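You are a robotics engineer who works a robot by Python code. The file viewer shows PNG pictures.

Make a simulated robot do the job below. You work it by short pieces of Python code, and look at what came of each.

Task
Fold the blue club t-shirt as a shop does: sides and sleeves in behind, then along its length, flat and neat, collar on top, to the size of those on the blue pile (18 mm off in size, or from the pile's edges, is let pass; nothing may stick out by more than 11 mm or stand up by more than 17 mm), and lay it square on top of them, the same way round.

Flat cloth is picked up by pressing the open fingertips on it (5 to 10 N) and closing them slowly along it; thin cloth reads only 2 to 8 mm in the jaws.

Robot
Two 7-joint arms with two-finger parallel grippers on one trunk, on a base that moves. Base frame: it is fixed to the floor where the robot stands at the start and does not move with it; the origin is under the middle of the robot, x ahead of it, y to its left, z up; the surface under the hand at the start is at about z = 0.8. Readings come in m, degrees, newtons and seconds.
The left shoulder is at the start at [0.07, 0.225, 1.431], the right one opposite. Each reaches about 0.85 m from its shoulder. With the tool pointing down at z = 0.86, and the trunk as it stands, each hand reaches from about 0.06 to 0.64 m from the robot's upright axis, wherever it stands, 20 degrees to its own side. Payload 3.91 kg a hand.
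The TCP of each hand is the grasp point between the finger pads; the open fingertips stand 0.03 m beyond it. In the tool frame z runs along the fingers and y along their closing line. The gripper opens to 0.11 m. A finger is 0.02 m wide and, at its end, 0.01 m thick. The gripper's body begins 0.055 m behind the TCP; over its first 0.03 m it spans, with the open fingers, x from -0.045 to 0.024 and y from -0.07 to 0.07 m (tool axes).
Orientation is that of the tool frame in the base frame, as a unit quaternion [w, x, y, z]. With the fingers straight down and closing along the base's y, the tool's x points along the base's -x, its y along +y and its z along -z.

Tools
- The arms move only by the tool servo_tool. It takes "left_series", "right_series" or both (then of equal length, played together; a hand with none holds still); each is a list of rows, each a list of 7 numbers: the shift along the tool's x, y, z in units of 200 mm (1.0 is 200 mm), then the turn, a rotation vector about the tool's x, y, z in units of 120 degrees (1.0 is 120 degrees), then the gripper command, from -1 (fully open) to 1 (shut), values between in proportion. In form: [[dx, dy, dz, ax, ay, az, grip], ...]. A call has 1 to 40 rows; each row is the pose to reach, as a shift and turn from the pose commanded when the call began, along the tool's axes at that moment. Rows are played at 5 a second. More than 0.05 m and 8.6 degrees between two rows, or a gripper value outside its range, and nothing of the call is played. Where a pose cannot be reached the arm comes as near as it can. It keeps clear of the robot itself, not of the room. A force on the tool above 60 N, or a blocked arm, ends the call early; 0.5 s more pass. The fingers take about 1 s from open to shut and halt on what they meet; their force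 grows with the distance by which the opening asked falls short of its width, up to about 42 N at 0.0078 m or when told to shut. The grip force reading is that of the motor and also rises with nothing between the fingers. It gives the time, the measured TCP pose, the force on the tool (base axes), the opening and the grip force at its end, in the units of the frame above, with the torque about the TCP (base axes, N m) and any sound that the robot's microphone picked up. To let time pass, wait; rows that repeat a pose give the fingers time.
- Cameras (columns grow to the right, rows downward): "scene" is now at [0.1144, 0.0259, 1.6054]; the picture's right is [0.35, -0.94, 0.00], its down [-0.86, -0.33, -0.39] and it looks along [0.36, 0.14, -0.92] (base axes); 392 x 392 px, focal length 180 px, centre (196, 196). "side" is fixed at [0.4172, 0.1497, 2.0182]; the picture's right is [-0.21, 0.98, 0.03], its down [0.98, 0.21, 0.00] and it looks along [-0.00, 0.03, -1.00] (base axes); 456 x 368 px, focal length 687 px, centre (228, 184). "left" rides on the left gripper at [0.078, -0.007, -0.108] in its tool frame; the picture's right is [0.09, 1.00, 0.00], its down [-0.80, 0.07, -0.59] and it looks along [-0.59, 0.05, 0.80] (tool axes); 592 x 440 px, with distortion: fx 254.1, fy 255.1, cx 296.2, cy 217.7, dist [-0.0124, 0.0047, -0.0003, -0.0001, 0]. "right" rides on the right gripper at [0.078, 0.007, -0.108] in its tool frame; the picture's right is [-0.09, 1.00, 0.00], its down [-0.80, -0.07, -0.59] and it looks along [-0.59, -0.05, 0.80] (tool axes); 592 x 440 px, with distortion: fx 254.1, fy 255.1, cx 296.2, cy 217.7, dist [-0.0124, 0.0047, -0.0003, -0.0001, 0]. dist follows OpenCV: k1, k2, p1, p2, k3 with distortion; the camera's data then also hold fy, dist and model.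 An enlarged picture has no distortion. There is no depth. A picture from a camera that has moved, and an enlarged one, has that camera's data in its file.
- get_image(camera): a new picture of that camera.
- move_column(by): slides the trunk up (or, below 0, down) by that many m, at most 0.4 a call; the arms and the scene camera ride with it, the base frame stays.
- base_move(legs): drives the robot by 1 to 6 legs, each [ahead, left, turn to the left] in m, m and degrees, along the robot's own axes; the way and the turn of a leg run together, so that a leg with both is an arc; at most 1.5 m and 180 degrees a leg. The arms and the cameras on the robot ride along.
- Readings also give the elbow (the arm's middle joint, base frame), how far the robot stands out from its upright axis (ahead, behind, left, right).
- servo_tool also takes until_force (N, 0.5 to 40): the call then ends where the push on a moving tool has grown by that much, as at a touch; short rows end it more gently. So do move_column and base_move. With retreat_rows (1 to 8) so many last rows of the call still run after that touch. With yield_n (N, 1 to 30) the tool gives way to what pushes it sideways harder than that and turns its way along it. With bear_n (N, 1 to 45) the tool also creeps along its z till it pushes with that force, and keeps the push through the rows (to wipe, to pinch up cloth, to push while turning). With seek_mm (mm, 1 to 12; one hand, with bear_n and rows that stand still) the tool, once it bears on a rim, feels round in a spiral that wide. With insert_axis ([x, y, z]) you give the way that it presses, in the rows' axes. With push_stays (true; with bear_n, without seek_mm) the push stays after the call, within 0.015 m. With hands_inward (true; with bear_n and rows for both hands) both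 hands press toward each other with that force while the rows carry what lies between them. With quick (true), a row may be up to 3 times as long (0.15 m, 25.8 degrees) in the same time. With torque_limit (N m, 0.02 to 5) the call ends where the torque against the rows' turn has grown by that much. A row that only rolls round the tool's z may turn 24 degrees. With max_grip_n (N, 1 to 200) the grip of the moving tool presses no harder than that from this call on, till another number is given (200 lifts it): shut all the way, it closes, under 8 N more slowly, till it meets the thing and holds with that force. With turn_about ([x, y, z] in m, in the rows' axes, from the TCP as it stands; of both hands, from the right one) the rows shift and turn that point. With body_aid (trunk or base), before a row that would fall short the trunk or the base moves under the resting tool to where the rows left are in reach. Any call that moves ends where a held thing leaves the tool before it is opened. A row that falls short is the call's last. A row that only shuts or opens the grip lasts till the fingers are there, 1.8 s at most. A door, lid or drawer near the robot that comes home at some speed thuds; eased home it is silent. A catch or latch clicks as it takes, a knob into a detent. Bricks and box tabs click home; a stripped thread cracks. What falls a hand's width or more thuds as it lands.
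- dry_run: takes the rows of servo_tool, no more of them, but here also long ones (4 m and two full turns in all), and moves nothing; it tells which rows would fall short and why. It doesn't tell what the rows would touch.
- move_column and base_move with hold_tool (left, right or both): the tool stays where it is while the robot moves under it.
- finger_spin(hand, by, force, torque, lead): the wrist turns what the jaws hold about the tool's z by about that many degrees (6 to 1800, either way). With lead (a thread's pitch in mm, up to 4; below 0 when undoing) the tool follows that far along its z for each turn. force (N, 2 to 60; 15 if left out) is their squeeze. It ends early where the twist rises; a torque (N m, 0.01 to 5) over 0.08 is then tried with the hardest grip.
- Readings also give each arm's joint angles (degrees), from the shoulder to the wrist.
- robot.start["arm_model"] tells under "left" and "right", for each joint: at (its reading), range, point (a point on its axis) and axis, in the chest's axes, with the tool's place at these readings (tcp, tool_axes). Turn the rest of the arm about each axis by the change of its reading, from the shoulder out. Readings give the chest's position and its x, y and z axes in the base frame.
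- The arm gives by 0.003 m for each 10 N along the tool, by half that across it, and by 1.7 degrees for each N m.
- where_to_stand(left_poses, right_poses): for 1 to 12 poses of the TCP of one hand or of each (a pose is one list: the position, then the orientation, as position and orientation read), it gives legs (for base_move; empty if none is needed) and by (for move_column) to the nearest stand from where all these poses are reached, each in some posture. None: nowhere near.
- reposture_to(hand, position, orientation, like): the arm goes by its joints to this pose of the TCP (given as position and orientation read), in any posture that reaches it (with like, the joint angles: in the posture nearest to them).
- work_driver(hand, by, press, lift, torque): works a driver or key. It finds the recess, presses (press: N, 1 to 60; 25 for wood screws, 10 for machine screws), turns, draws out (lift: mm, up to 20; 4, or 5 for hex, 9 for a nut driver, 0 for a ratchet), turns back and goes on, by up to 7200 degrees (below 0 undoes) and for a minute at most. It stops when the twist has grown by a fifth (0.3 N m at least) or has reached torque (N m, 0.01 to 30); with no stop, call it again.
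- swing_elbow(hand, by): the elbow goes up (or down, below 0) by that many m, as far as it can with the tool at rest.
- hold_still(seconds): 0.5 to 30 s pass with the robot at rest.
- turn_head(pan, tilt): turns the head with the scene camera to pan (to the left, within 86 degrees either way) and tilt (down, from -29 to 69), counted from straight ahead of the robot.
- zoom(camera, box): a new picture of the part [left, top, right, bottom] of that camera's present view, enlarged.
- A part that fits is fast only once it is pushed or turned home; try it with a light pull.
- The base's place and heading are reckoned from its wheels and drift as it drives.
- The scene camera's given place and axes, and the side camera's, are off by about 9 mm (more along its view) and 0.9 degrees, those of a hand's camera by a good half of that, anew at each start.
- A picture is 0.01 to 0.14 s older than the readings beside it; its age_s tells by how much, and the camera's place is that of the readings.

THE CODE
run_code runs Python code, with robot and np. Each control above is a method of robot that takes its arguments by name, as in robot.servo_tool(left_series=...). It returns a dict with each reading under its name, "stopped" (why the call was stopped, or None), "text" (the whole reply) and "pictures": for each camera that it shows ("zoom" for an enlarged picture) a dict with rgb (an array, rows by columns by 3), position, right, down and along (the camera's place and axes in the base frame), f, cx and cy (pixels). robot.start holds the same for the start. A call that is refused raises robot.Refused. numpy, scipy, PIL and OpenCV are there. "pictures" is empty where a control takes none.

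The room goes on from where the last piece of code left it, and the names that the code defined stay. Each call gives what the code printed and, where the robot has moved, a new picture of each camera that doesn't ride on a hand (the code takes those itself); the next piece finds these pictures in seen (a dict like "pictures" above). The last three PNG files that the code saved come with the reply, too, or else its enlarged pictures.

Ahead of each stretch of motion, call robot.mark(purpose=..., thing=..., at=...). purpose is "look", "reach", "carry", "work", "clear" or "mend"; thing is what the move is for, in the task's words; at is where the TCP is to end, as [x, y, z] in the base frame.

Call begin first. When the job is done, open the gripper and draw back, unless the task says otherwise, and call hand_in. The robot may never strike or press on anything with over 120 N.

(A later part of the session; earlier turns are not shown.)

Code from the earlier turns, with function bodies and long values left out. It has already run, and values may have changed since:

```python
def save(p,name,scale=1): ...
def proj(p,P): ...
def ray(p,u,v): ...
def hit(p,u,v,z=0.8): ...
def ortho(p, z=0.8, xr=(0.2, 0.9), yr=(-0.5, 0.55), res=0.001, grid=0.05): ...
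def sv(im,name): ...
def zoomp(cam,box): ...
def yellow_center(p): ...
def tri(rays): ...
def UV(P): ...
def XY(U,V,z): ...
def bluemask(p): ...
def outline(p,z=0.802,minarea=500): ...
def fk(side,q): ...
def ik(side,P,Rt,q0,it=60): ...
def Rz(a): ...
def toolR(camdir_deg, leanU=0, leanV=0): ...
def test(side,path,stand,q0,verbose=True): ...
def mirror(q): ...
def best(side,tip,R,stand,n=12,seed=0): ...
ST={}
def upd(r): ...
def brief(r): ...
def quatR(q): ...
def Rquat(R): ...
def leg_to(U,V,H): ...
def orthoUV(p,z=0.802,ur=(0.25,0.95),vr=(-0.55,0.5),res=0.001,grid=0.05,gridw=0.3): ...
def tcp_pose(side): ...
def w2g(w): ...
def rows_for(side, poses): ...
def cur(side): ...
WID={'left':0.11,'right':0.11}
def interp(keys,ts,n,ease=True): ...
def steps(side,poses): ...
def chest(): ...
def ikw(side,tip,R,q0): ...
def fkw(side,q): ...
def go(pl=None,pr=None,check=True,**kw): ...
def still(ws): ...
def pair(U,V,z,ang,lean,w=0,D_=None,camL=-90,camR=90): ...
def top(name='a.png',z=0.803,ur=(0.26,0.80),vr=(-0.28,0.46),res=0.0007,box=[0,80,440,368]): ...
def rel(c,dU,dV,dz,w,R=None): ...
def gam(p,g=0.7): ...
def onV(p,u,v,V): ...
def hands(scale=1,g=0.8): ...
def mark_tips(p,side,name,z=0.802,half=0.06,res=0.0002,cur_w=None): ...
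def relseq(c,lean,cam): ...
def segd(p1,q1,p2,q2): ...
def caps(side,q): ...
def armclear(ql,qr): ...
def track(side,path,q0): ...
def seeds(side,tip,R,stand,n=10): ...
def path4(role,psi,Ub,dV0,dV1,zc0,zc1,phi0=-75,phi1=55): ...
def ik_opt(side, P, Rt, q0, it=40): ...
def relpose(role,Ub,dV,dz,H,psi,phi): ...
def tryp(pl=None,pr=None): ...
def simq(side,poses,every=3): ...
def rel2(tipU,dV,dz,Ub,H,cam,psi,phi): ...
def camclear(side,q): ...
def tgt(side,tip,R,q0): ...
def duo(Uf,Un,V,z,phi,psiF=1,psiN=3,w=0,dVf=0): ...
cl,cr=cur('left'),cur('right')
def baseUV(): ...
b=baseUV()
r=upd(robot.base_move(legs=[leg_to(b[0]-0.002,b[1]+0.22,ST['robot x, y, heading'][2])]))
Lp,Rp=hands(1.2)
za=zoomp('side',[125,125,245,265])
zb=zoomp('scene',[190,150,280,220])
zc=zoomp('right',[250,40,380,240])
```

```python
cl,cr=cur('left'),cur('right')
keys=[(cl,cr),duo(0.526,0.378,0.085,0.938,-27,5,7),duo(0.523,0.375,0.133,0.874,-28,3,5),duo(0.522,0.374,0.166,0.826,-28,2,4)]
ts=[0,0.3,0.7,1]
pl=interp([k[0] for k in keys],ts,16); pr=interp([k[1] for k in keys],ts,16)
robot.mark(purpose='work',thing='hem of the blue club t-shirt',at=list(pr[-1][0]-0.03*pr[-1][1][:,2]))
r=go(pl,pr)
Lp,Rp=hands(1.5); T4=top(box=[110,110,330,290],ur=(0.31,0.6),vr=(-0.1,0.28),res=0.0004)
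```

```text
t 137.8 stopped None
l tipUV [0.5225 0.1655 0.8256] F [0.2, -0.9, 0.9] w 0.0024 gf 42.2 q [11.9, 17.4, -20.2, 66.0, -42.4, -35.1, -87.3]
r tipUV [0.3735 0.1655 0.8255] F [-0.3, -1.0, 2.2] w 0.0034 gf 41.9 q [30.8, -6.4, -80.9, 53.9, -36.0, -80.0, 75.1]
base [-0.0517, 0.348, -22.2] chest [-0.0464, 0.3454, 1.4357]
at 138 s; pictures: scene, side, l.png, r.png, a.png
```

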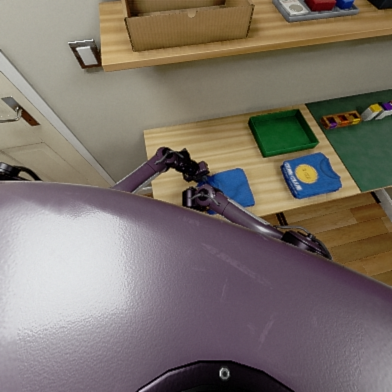

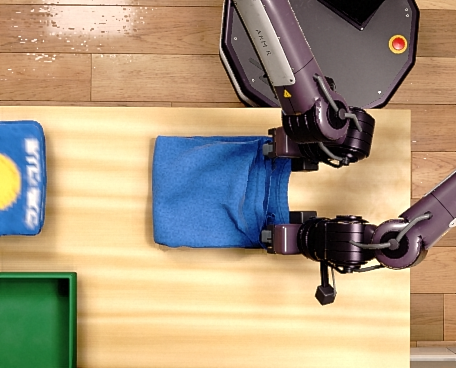

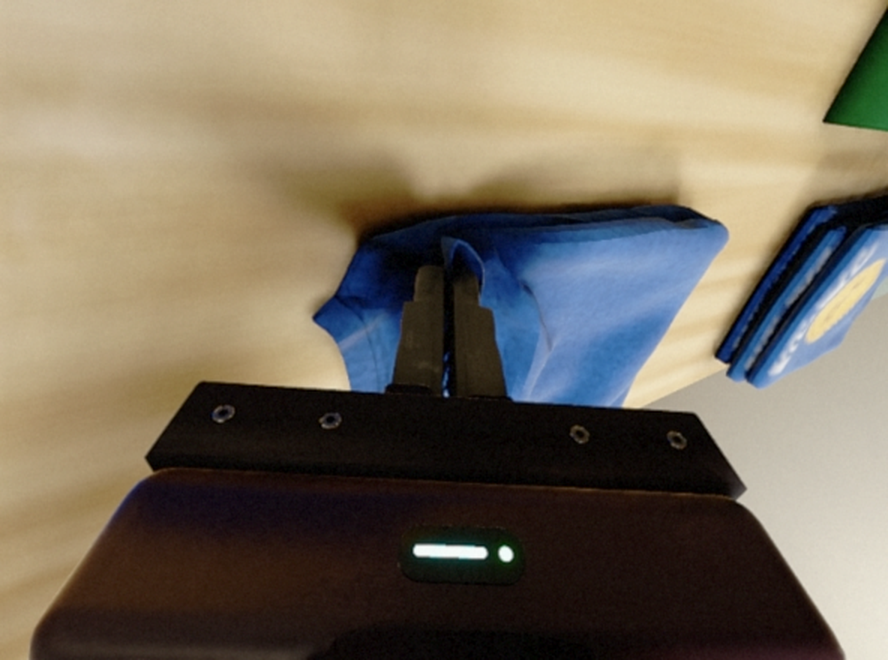

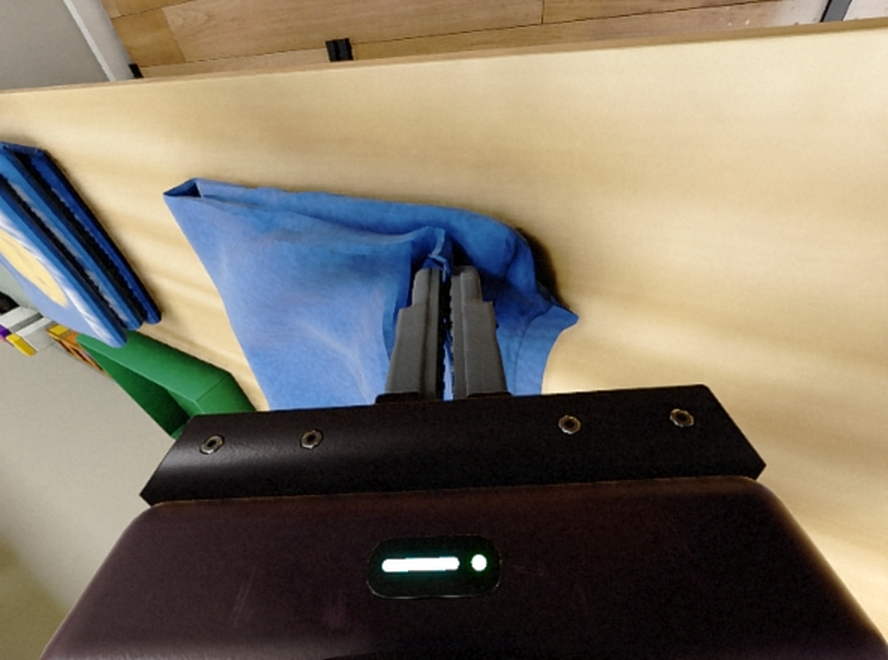

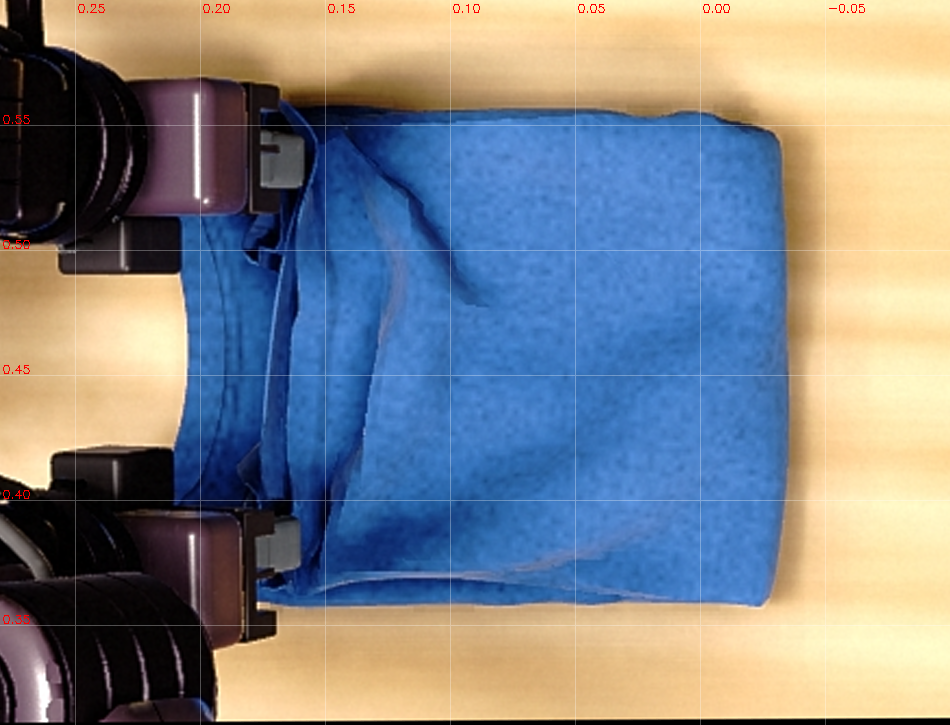

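```python
seq=[duo(0.522,0.374,0.171,0.823,-28,2,4),duo(0.522,0.374,0.176,0.821,-28,2,4),
     duo(0.522,0.374,0.176,0.821,-28,2,4,0.014),duo(0.522,0.374,0.182,0.820,-27,2,4,0.014),duo(0.522,0.374,0.192,0.820,-25,2,4,0.014),duo(0.522,0.374,0.203,0.823,-22,2,4,0.014),duo(0.522,0.374,0.209,0.835,-20,2,4,0.014),duo(0.522,0.374,0.207,0.853,-19,2,4,0.014),duo(0.522,0.374,0.195,0.87,-19,2,4,0.014)]
pl=[s[0] for s in seq]; pr=[s[1] for s in seq]
if tryp(pl,pr):
    robot.mark(purpose='work',thing='hem of the blue club t-shirt',at=list(pr[1][0]-0.03*pr[1][1][:,2]))
    r=go(pl[:2],pr[:2])
    robot.mark(purpose='clear',thing='hem of the blue club t-shirt',at=list(pr[-1][0]-0.03*pr[-1][1][:,2]))
    r=go(pl[2:],pr[2:])
    Lp,Rp=hands(1.5); T4=top(box=[110,110,330,290],ur=(0.31,0.6),vr=(-0.1,0.28),res=0.0004)
```

```text
L steps [0.021 3.   ]
R steps [0.021 3.   ]
every row is in reach
t 139.0 stopped None
l tipUV [0.5218 0.1761 0.8217] F [-1.3, -1.9, -0.7] w 0.0024 gf 42.5 q [10.8, 18.4, -19.9, 66.5, -42.5, -34.2, -87.5]
r tipUV [0.3742 0.1759 0.8208] F [-1.2, -0.9, 2.1] w 0.0034 gf 42.5 q [30.8, -8.6, -82.5, 51.0, -34.6, -79.4, 74.6]
base [-0.0517, 0.348, -22.2] chest [-0.0464, 0.3458, 1.4357]
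t 141.3 stopped None
l tipUV [0.5226 0.1948 0.8697] F [-1.7, -0.5, 0.5] w 0.0143 gf 0.1 q [11.2, 19.2, -16.6, 76.6, -54.6, -50.0, -76.4]
r tipUV [0.374  0.1939 0.8705] F [-1.5, 0.5, 1.1] w 0.0143 gf 0.1 q [23.1, -2.1, -66.9, 69.7, -35.4, -86.2, 64.8]
base [-0.0517, 0.348, -22.2] chest [-0.0465, 0.3452, 1.436]
at 141 s; pictures: scene, side, l.png, r.png, a.png
```

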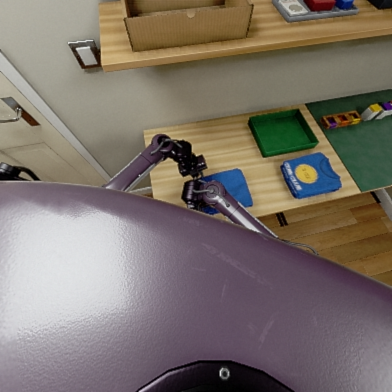

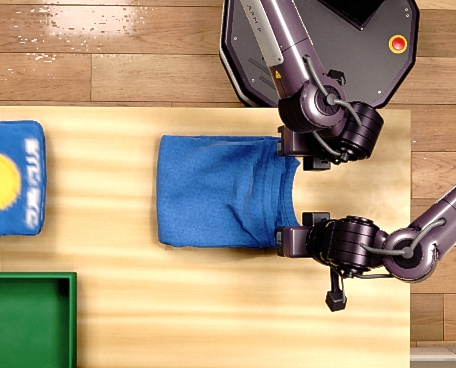

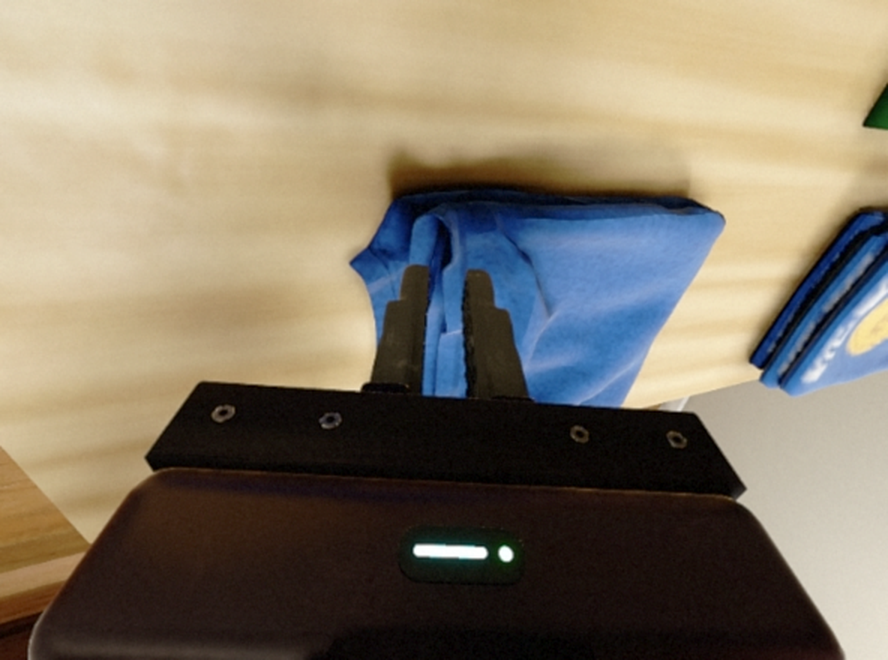

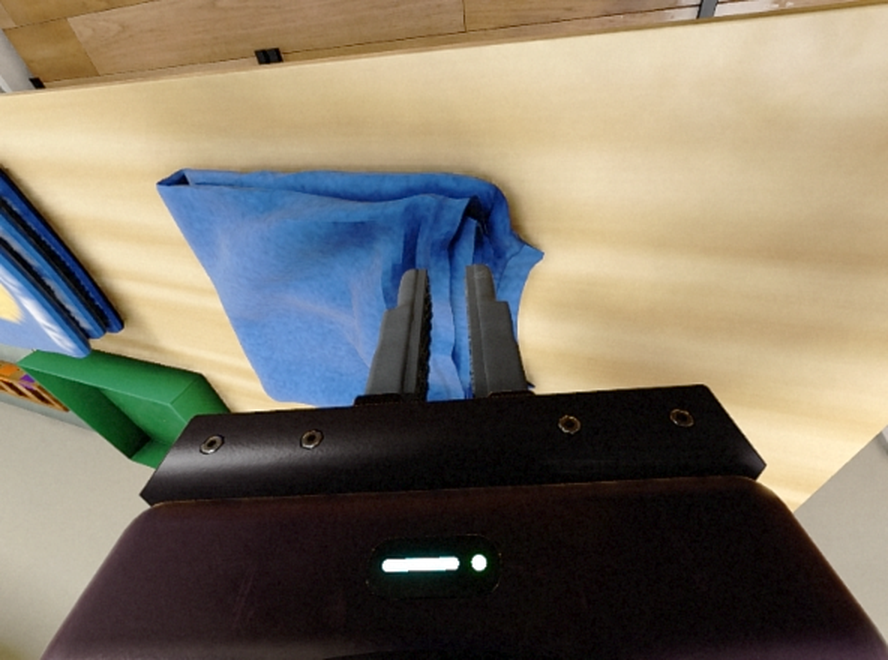

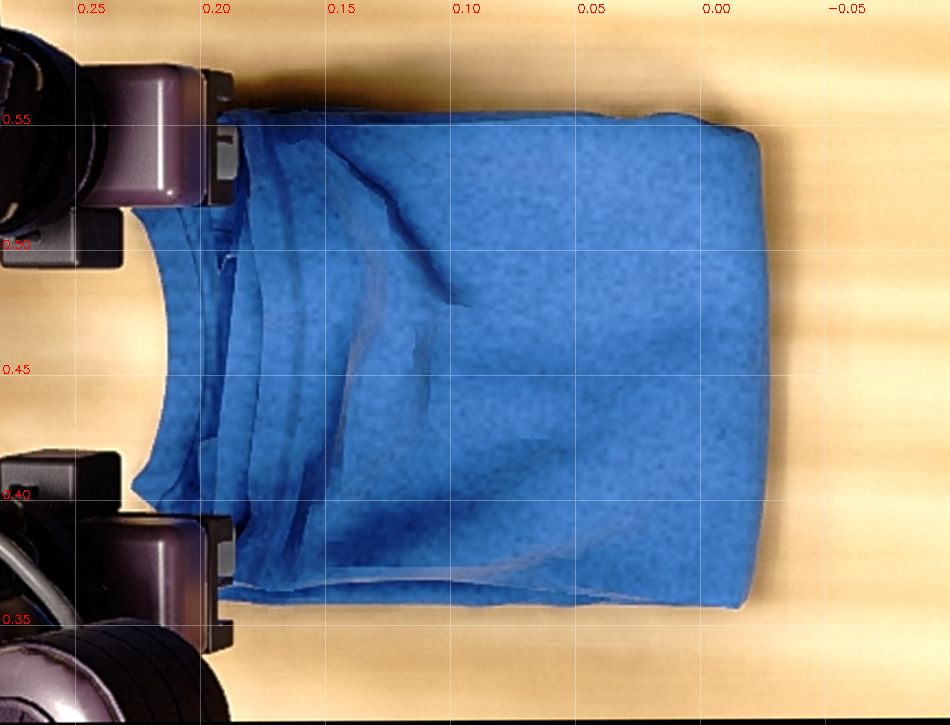

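```python
robot.mark(purpose='reach',thing='folded end of the blue club t-shirt',at=list(XY(0.374,-0.02,0.84)))
b=baseUV(); r=upd(robot.base_move(legs=[leg_to(b[0],0.225,ST['robot x, y, heading'][2])])); brief(r)
Lp,Rp=hands(1.5); T4=top(box=[110,110,330,290],ur=(0.31,0.6),vr=(-0.1,0.28),res=0.0004)
WF=0.034
cl,cr=cur('left'),cur('right')
keys=[(cl,cr),duo(0.521,0.374,0.02,0.90,-6,2,4,0.025),duo(0.521,0.374,-0.02,0.925,7,1,3,WF)]
pl=interp([k[0] for k in keys],[0,0.5,1],9); pr=interp([k[1] for k in keys],[0,0.5,1],9)
tryp(pl,pr); ql=simq('left',pl,9); qr=simq('right',pr,9); print(armclear(ql[-1],qr[-1]))
```

```text
t 143.1 stopped None
l tipUV [0.5198 0.0671 0.8699] F [-2.1, -1.2, -0.5] w 0.0143 gf 0.1 q [11.2, 19.2, -16.7, 76.8, -54.7, -50.3, -76.2]
r tipUV [0.3713 0.0664 0.8707] F [-0.3, -0.8, 2.6] w 0.0143 gf 0.0 q [23.2, -2.2, -67.0, 69.6, -35.3, -86.5, 64.8]
base [-0.0326, 0.2233, -22.5] chest [-0.022, 0.2205, 1.436]
L steps [0.016 3.212]
R steps [0.016 3.212]
right hand would fall short: row 9 (row 9: the arm would meet the robot's body; short by 0.007 m and 2.0 degrees; another posture of the arm reaches the last pose; with body_aid the robot looks for a place from which the rows are in reach)
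l 9 [ 40.  -3. -20.  44. -61. -84. -69.] 0.0
r 9 [ 10. -11. -11.  79. -64. -91.  42.] 0.0
0.05153605831737648
at 143 s; pictures: scene, side, l.png, r.png, a.png
```

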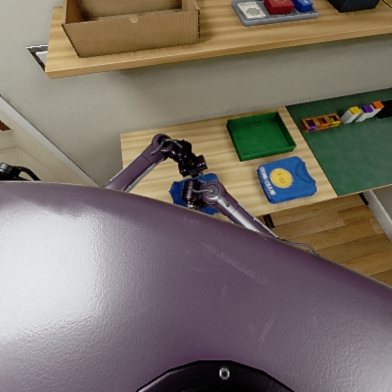

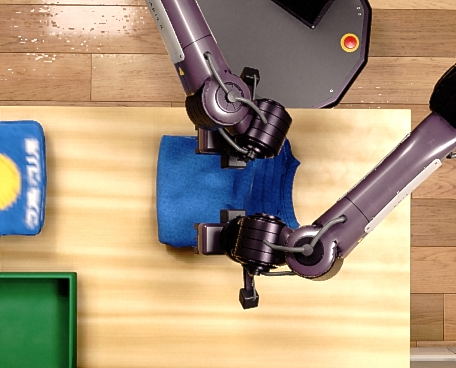

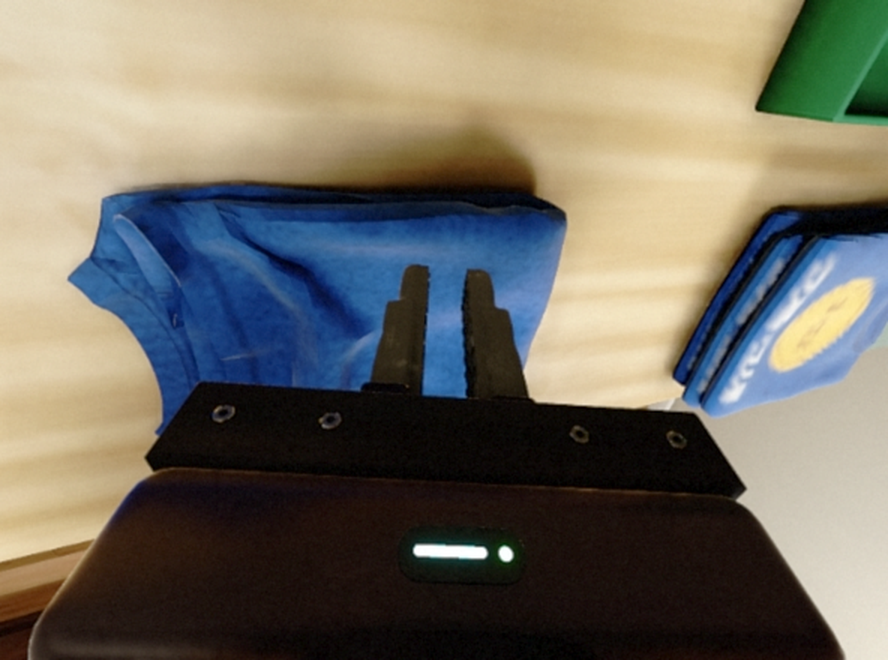

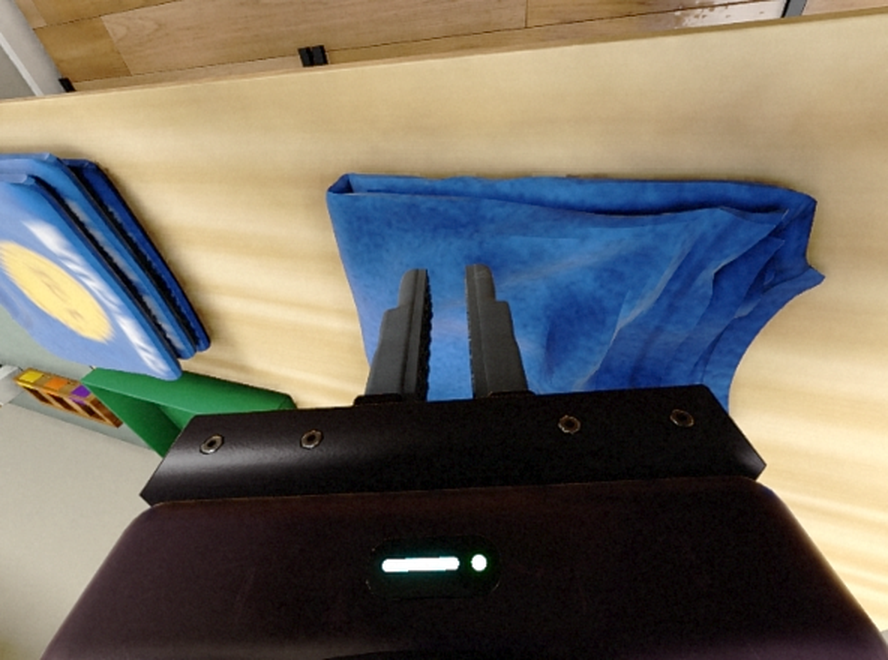

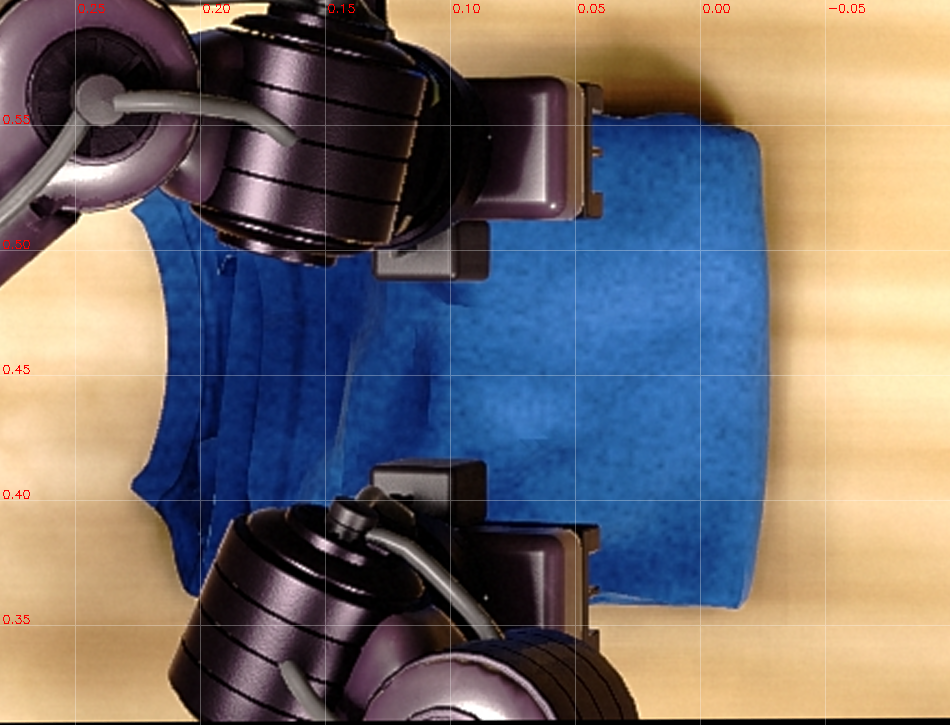

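```python
keys=[(cl,cr),duo(0.521,0.374,0.02,0.885,-6,2,5,0.025),duo(0.521,0.374,-0.02,0.903,6,1,5,WF)]
pl=interp([k[0] for k in keys],[0,0.5,1],9); pr=interp([k[1] for k in keys],[0,0.5,1],9)
okk=tryp(pl,pr)
# emulate later motion relative to the trunk at its top (same as now): lift to dV=0.43, z=1.11, then down to dV=0.18,z=0.875
b=baseUV()
keys2=[(cl,cr),duo(0.521,0.374,b[1]-0.245,0.885,6,1,5),duo(0.521,0.374,b[1]-0.30,0.96,-20,4,7),duo(0.515,0.368,b[1]-0.37,1.04,-35,8,12),duo(0.51,0.363,b[1]-0.43,1.11,-42,10,14)]
ts=[0,0.25,0.52,0.78,1]
p1=interp([k[0] for k in keys2],ts,22,ease=False); p2=interp([k[1] for k in keys2],ts,22,ease=False)
keys3=[keys2[-1],duo(0.505,0.358,b[1]-0.40,1.07,-40,10,14),duo(0.505,0.358,b[1]-0.30,0.985,-33,6,9),duo(0.505,0.358,b[1]-0.18,0.88,-28,2,5),duo(0.505,0.358,b[1]-0.15,0.885,-24,2,5)]
ts=[0,0.15,0.5,0.9,1]
p1+=interp([k[0] for k in keys3],ts,18,ease=False); p2+=interp([k[1] for k in keys3],ts,18,ease=False)
tryp(p1,p2); ql=simq('left',p1,6); qr=simq('right',p2,6); print([round(armclear(a_,b_),3) for a_,b_ in zip(ql,qr)][::3])
```

```text
L steps [0.014 3.163]
R steps [0.014 3.143]
every row is in reach
L steps [0.025 4.519]
R steps [0.025 4.497]
every row is in reach
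l 6 [ 39.  -1. -26.  41. -50. -74. -75.] 0.0
l 12 [ 28.   4. -20.  69. -55. -63. -70.] 0.0
l 18 [ 29.   2. -23.  77. -47. -57. -70.] 0.0
l 24 [ 30.   1. -26.  79. -42. -56. -70.] 0.0
l 30 [ 20.   9. -21.  83. -50. -53. -70.] 0.0
l 36 [ 11.  18. -19.  80. -48. -43. -77.] 0.0
r 6 [ 15.   1. -28.  75. -59. -76.  52.] 0.0
r 12 [ 18.   8. -40.  90. -56. -95.  58.] 0.0
r 18 [  20.   15.  -38.  102.  -60. -104.   56.] 0.0
r 24 [  20.   18.  -36.  107.  -62. -105.   54.] 0.0
r 30 [  21.   12.  -49.   96.  -57. -105.   65.] 0.0
r 36 [ 27.   3. -70.  74. -49. -93.  78.] 0.0
[np.float64(0.053), np.float64(0.055), np.float64(0.055), np.float64(0.054), np.float64(0.054), np.float64(0.055), np.float64(0.054), np.float64(0.054), np.float64(0.054), np.float64(0.054), np.float64(0.053), np.float64(0.053), np.float64(0.054), np.float64(0.054)]
at 143 s; pictures: scene, side
```

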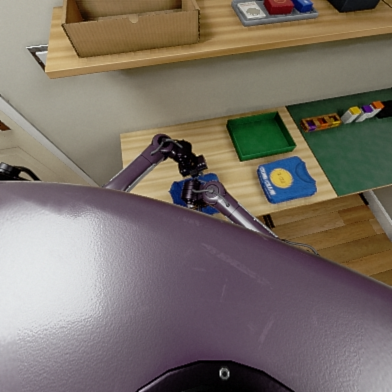

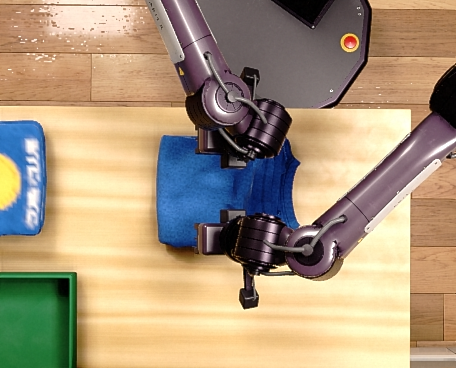

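```python
robot.mark(purpose='reach',thing='folded end of the blue club t-shirt',at=list(XY(0.374,-0.02,0.84)))
r=go(pl,pr)
r=upd(robot.move_column(by=-0.068)); brief(r)
Lp,Rp=hands(1.5)
sv(np.hstack([mark_tips(Lp,'left','a',z=0.812),mark_tips(Rp,'right','b',z=0.812)]),'a.png')
```

```text
t 145.4 stopped None
l tipUV [ 0.5215 -0.0194  0.9032] F [-1.9, -0.6, -0.6] w 0.0343 gf 0.1 q [38.3, -1.5, -23.1, 43.6, -56.1, -79.5, -71.6]
r tipUV [ 0.3739 -0.0193  0.9029] F [-0.1, 0.7, 0.0] w 0.0343 gf 0.0 q [11.0, -2.9, -20.2, 78.4, -63.0, -81.1, 49.1]
base [-0.0327, 0.2235, -22.5] chest [-0.0217, 0.2204, 1.4359]
t 146.8 stopped None
l tipUV [ 0.5205 -0.0193  0.8361] F [-1.4, -2.2, -2.9] w 0.0343 gf 0.1 q [37.9, -1.6, -22.6, 44.3, -55.8, -80.0, -72.1]
r tipUV [ 0.3737 -0.0188  0.8359] F [0.1, -0.6, -0.6] w 0.0343 gf 0.1 q [11.3, -2.8, -20.4, 78.3, -64.1, -80.9, 50.5]
base [-0.0327, 0.2235, -22.5] chest [-0.0222, 0.2209, 1.3679]
at 147 s; pictures: scene, side, l.png, r.png, a.png
```

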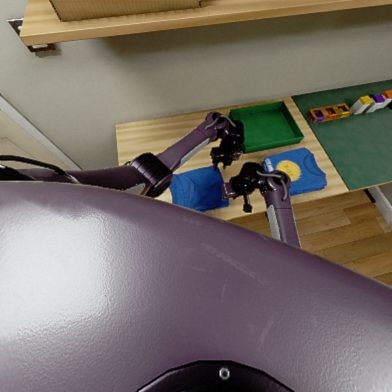

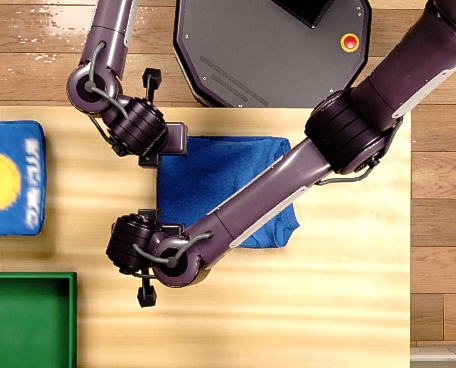

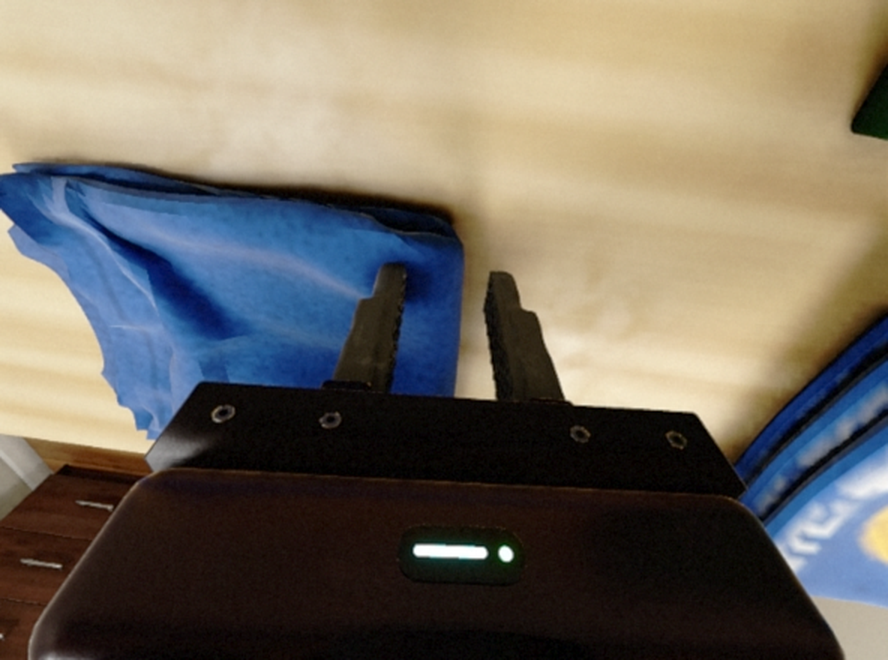

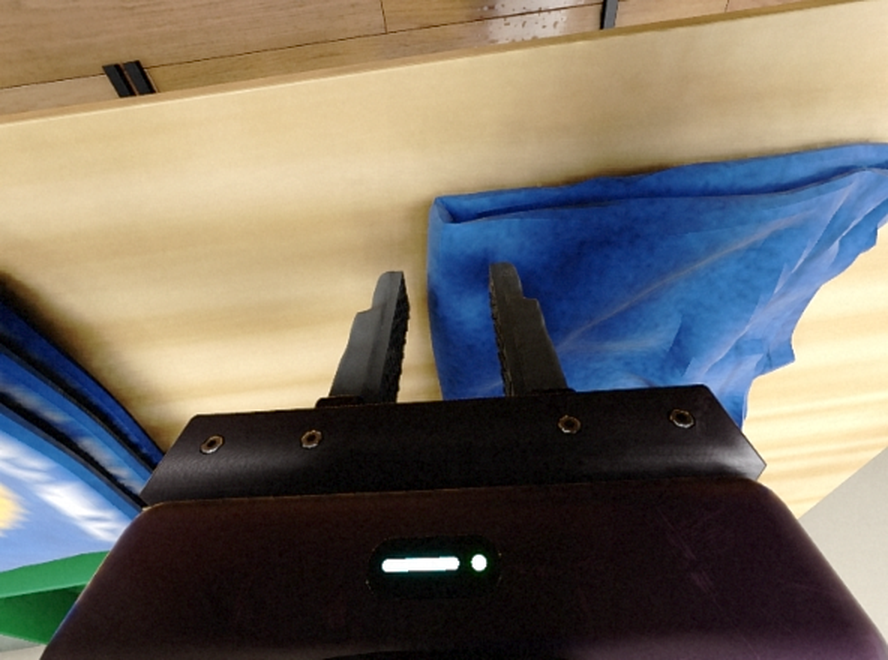

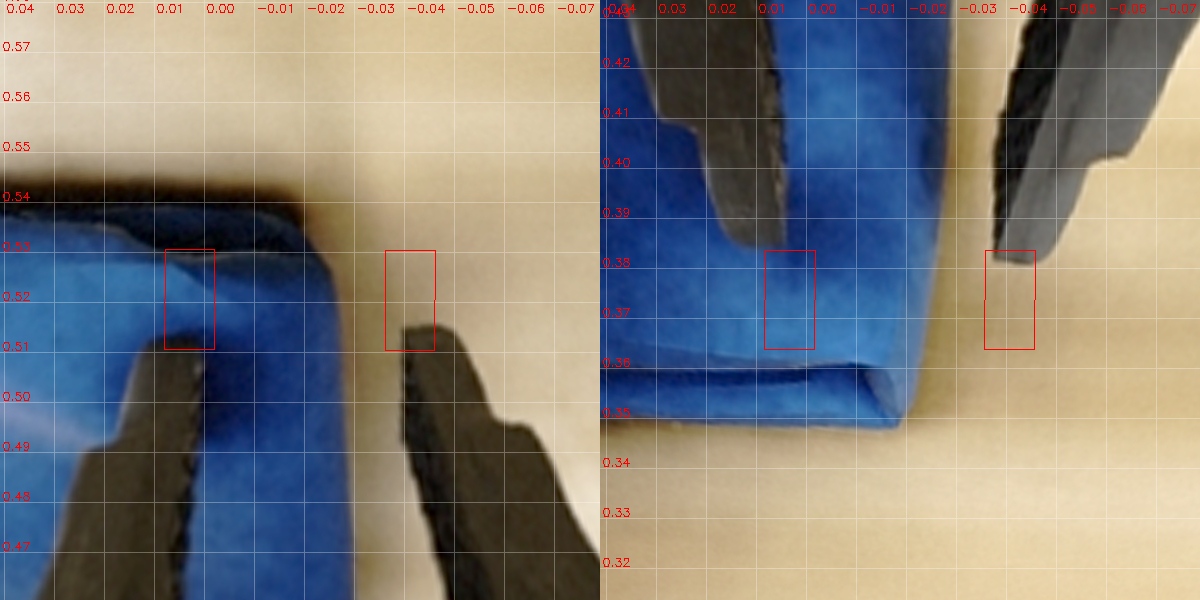

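```python
pl=interp([cur('left'),(XY(0.519,-0.016,0.812),toolR(0,1,6),WF)],[0,1],5,ease=False)
pr=interp([cur('right'),(XY(0.372,-0.0155,0.812),toolR(180,4,6),WF)],[0,1],5,ease=False)
robot.mark(purpose='reach',thing='folded end of the blue club t-shirt',at=list(XY(0.372,-0.0155,0.835)))
r=go(pl,pr)
ws=[WF]*6+[0.028,0.022,0.016,0.010,0,0]
r=upd(robot.servo_tool(left_series=still(ws),right_series=still(ws),bear_n=6)); brief(r); WID.update(left=0,right=0)
Lp,Rp=hands(1.5)
za=zoomp('left',[200,110,380,245]); zb=zoomp('right',[210,110,390,245])
sv(np.hstack([gam(za,0.6)['rgb'],gam(zb,0.6)['rgb']]).astype(np.uint8),'a.png')
```

```text
t 148.3 stopped None
l tipUV [ 0.5199 -0.0165  0.8114] F [-2.3, -0.9, 1.9] w 0.0343 gf 0.2 q [38.9, -1.2, -27.2, 39.6, -50.4, -75.0, -74.5]
r tipUV [ 0.3717 -0.0165  0.8115] F [0.2, 1.2, 1.2] w 0.0343 gf 0.0 q [13.0, -0.3, -25.0, 74.0, -59.1, -76.3, 49.1]
base [-0.0327, 0.2235, -22.5] chest [-0.0224, 0.2206, 1.368]
t 156.2 stopped None
l tipUV [ 0.5203 -0.0161  0.81  ] F [0.2, -0.4, 6.6] w 0.0065 gf 21.8 q [39.3, -1.2, -28.2, 39.0, -49.5, -74.4, -74.8]
r tipUV [ 0.3731 -0.0151  0.8077] F [-0.4, 0.3, 7.6] w 0.0078 gf 24.5 q [13.6, -0.2, -25.6, 72.6, -58.1, -75.1, 48.4]
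base [-0.0327, 0.2235, -22.5] chest [-0.0242, 0.2214, 1.368]
at 160 s; pictures: scene, side, l.png, r.png, a.png
```

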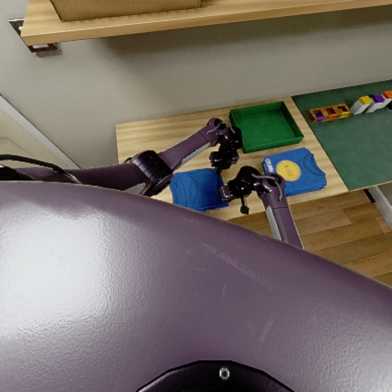

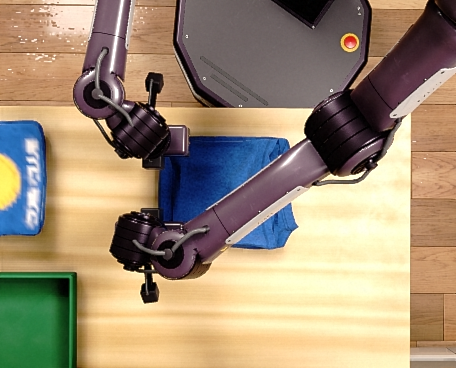

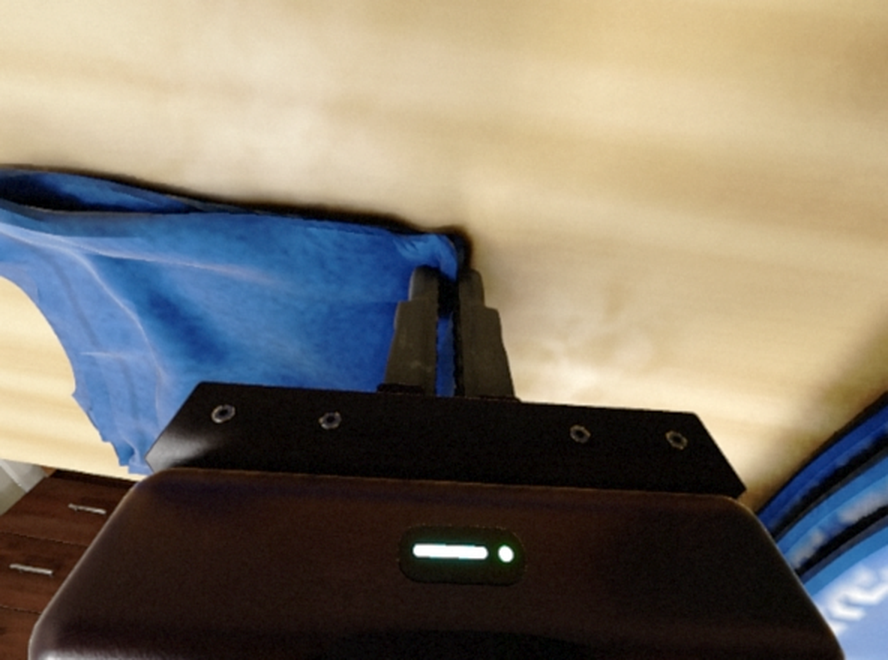

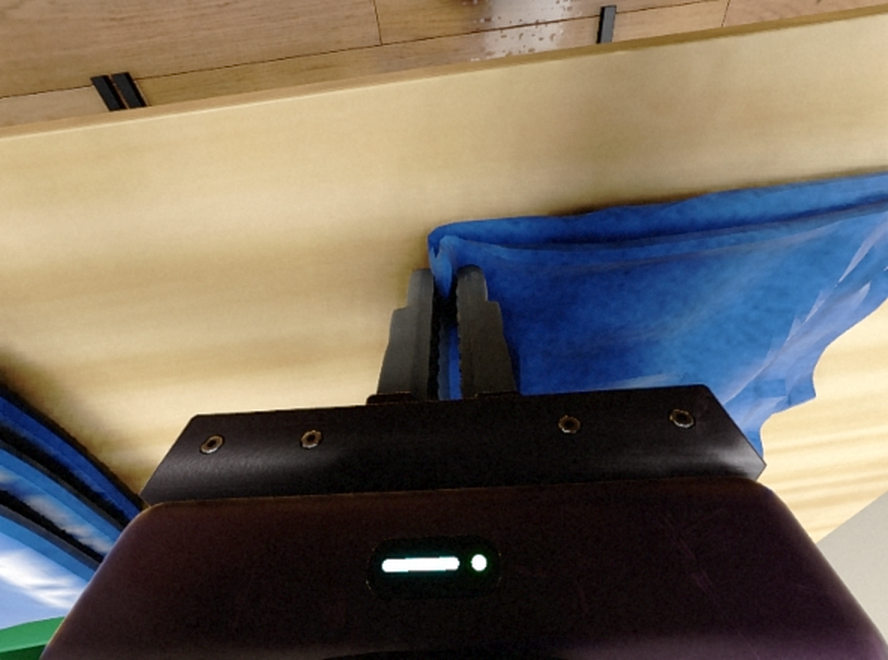

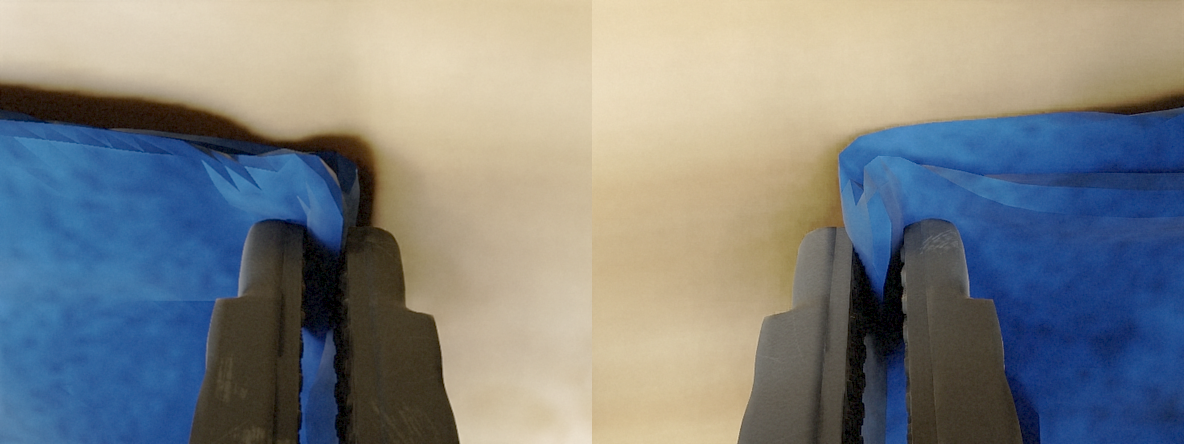

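```python
robot.mark(purpose='carry',thing='blue club t-shirt',at=list(XY(0.373,-0.015,0.915)))
r=upd(robot.move_column(by=0.072)); brief(r); print(r['trunk travel left (down, up)'])
Lp,Rp=hands(1.5)
```

```text
t 161.9 stopped None
l tipUV [ 0.5192 -0.0158  0.8781] F [-2.0, -1.2, 0.1] w 0.0048 gf 41.7 q [38.7, -0.9, -28.3, 39.3, -49.8, -73.7, -74.6]
r tipUV [ 0.3726 -0.0162  0.8765] F [0.7, 0.5, -0.4] w 0.0068 gf 20.6 q [13.5, 0.2, -26.2, 72.7, -57.3, -74.8, 48.1]
base [-0.0327, 0.2235, -22.5] chest [-0.0218, 0.2203, 1.4403]
[-0.935, 0.005]
at 163 s; pictures: scene, side, l.png, r.png
```

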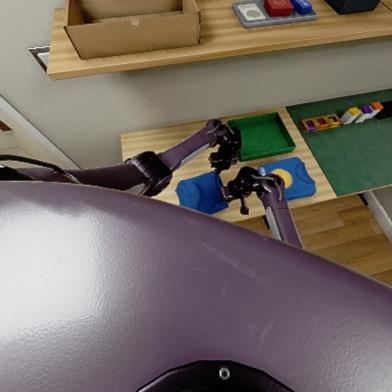

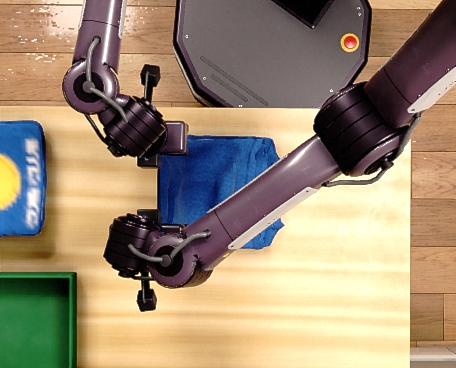

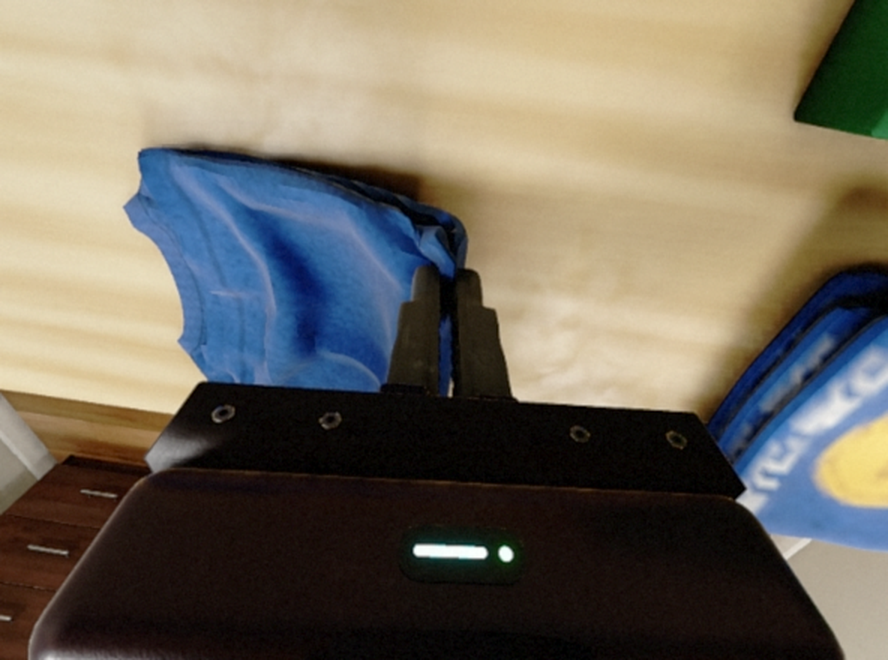

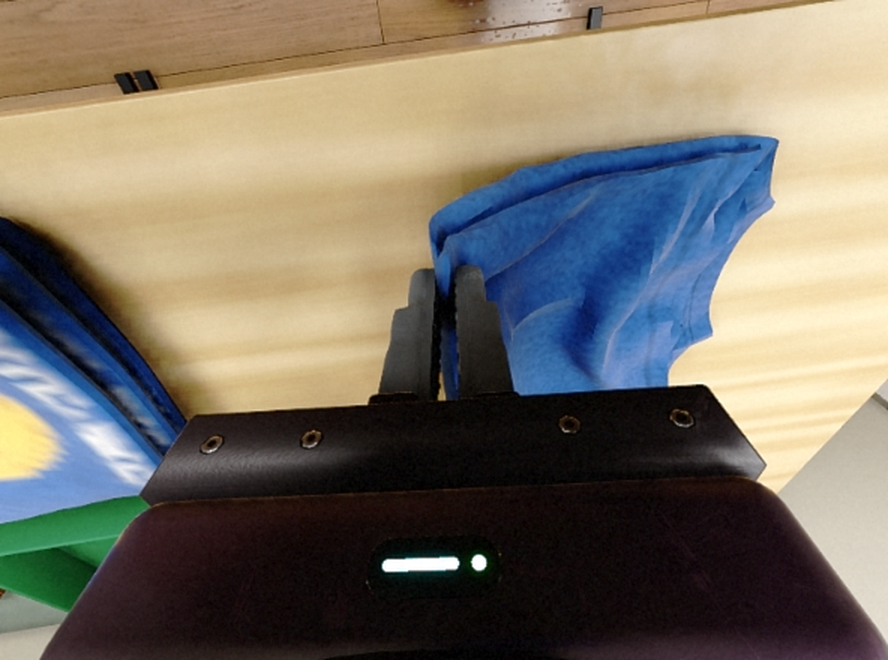

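```python
cl,cr=cur('left'),cur('right'); b=baseUV(); print(b)
for dVe in (0.39,0.41,0.43):
    keys=[(cl,cr),duo(0.518,0.3715,b[1]-0.285,0.955,-19,4,7),duo(0.513,0.3665,b[1]-0.345,1.04,-34,8,12),duo(0.507,0.3605,b[1]-dVe,1.13,-43,10,14)]
    ts=[0,0.32,0.66,1]
    pl=interp([k[0] for k in keys],ts,20); pr=interp([k[1] for k in keys],ts,20)
    if tryp(pl,pr): break
print(dVe)
robot.mark(purpose='carry',thing='blue club t-shirt',at=list(pr[-1][0]-0.03*pr[-1][1][:,2]))
r=go(pl,pr)
Lp,Rp=hands(1.5)
zc=zoomp('scene',[150,90,320,240]); save(gam(zc,0.7),'c.png',2.4)
```

```text
[0.0147 0.2254]
L steps [0.016 4.386]
R steps [0.016 4.425]
every row is in reach
0.39
t 174.2 stopped None
l tipUV [ 0.5069 -0.1649  1.1306] F [-1.6, -0.4, -1.6] w 0.0048 gf 41.6 q [28.0, 0.3, -19.5, 87.9, -51.9, -60.3, -63.9]
r tipUV [ 0.3601 -0.1632  1.1313] F [-2.3, 0.3, 1.7] w 0.0065 gf 19.2 q [113.0, -1.1, -130.6, 109.8, -80.6, -18.6, 159.4]
base [-0.0327, 0.2235, -22.5] chest [-0.0216, 0.2205, 1.4401]
at 175 s; pictures: scene, side, l.png, r.png, c.png
```

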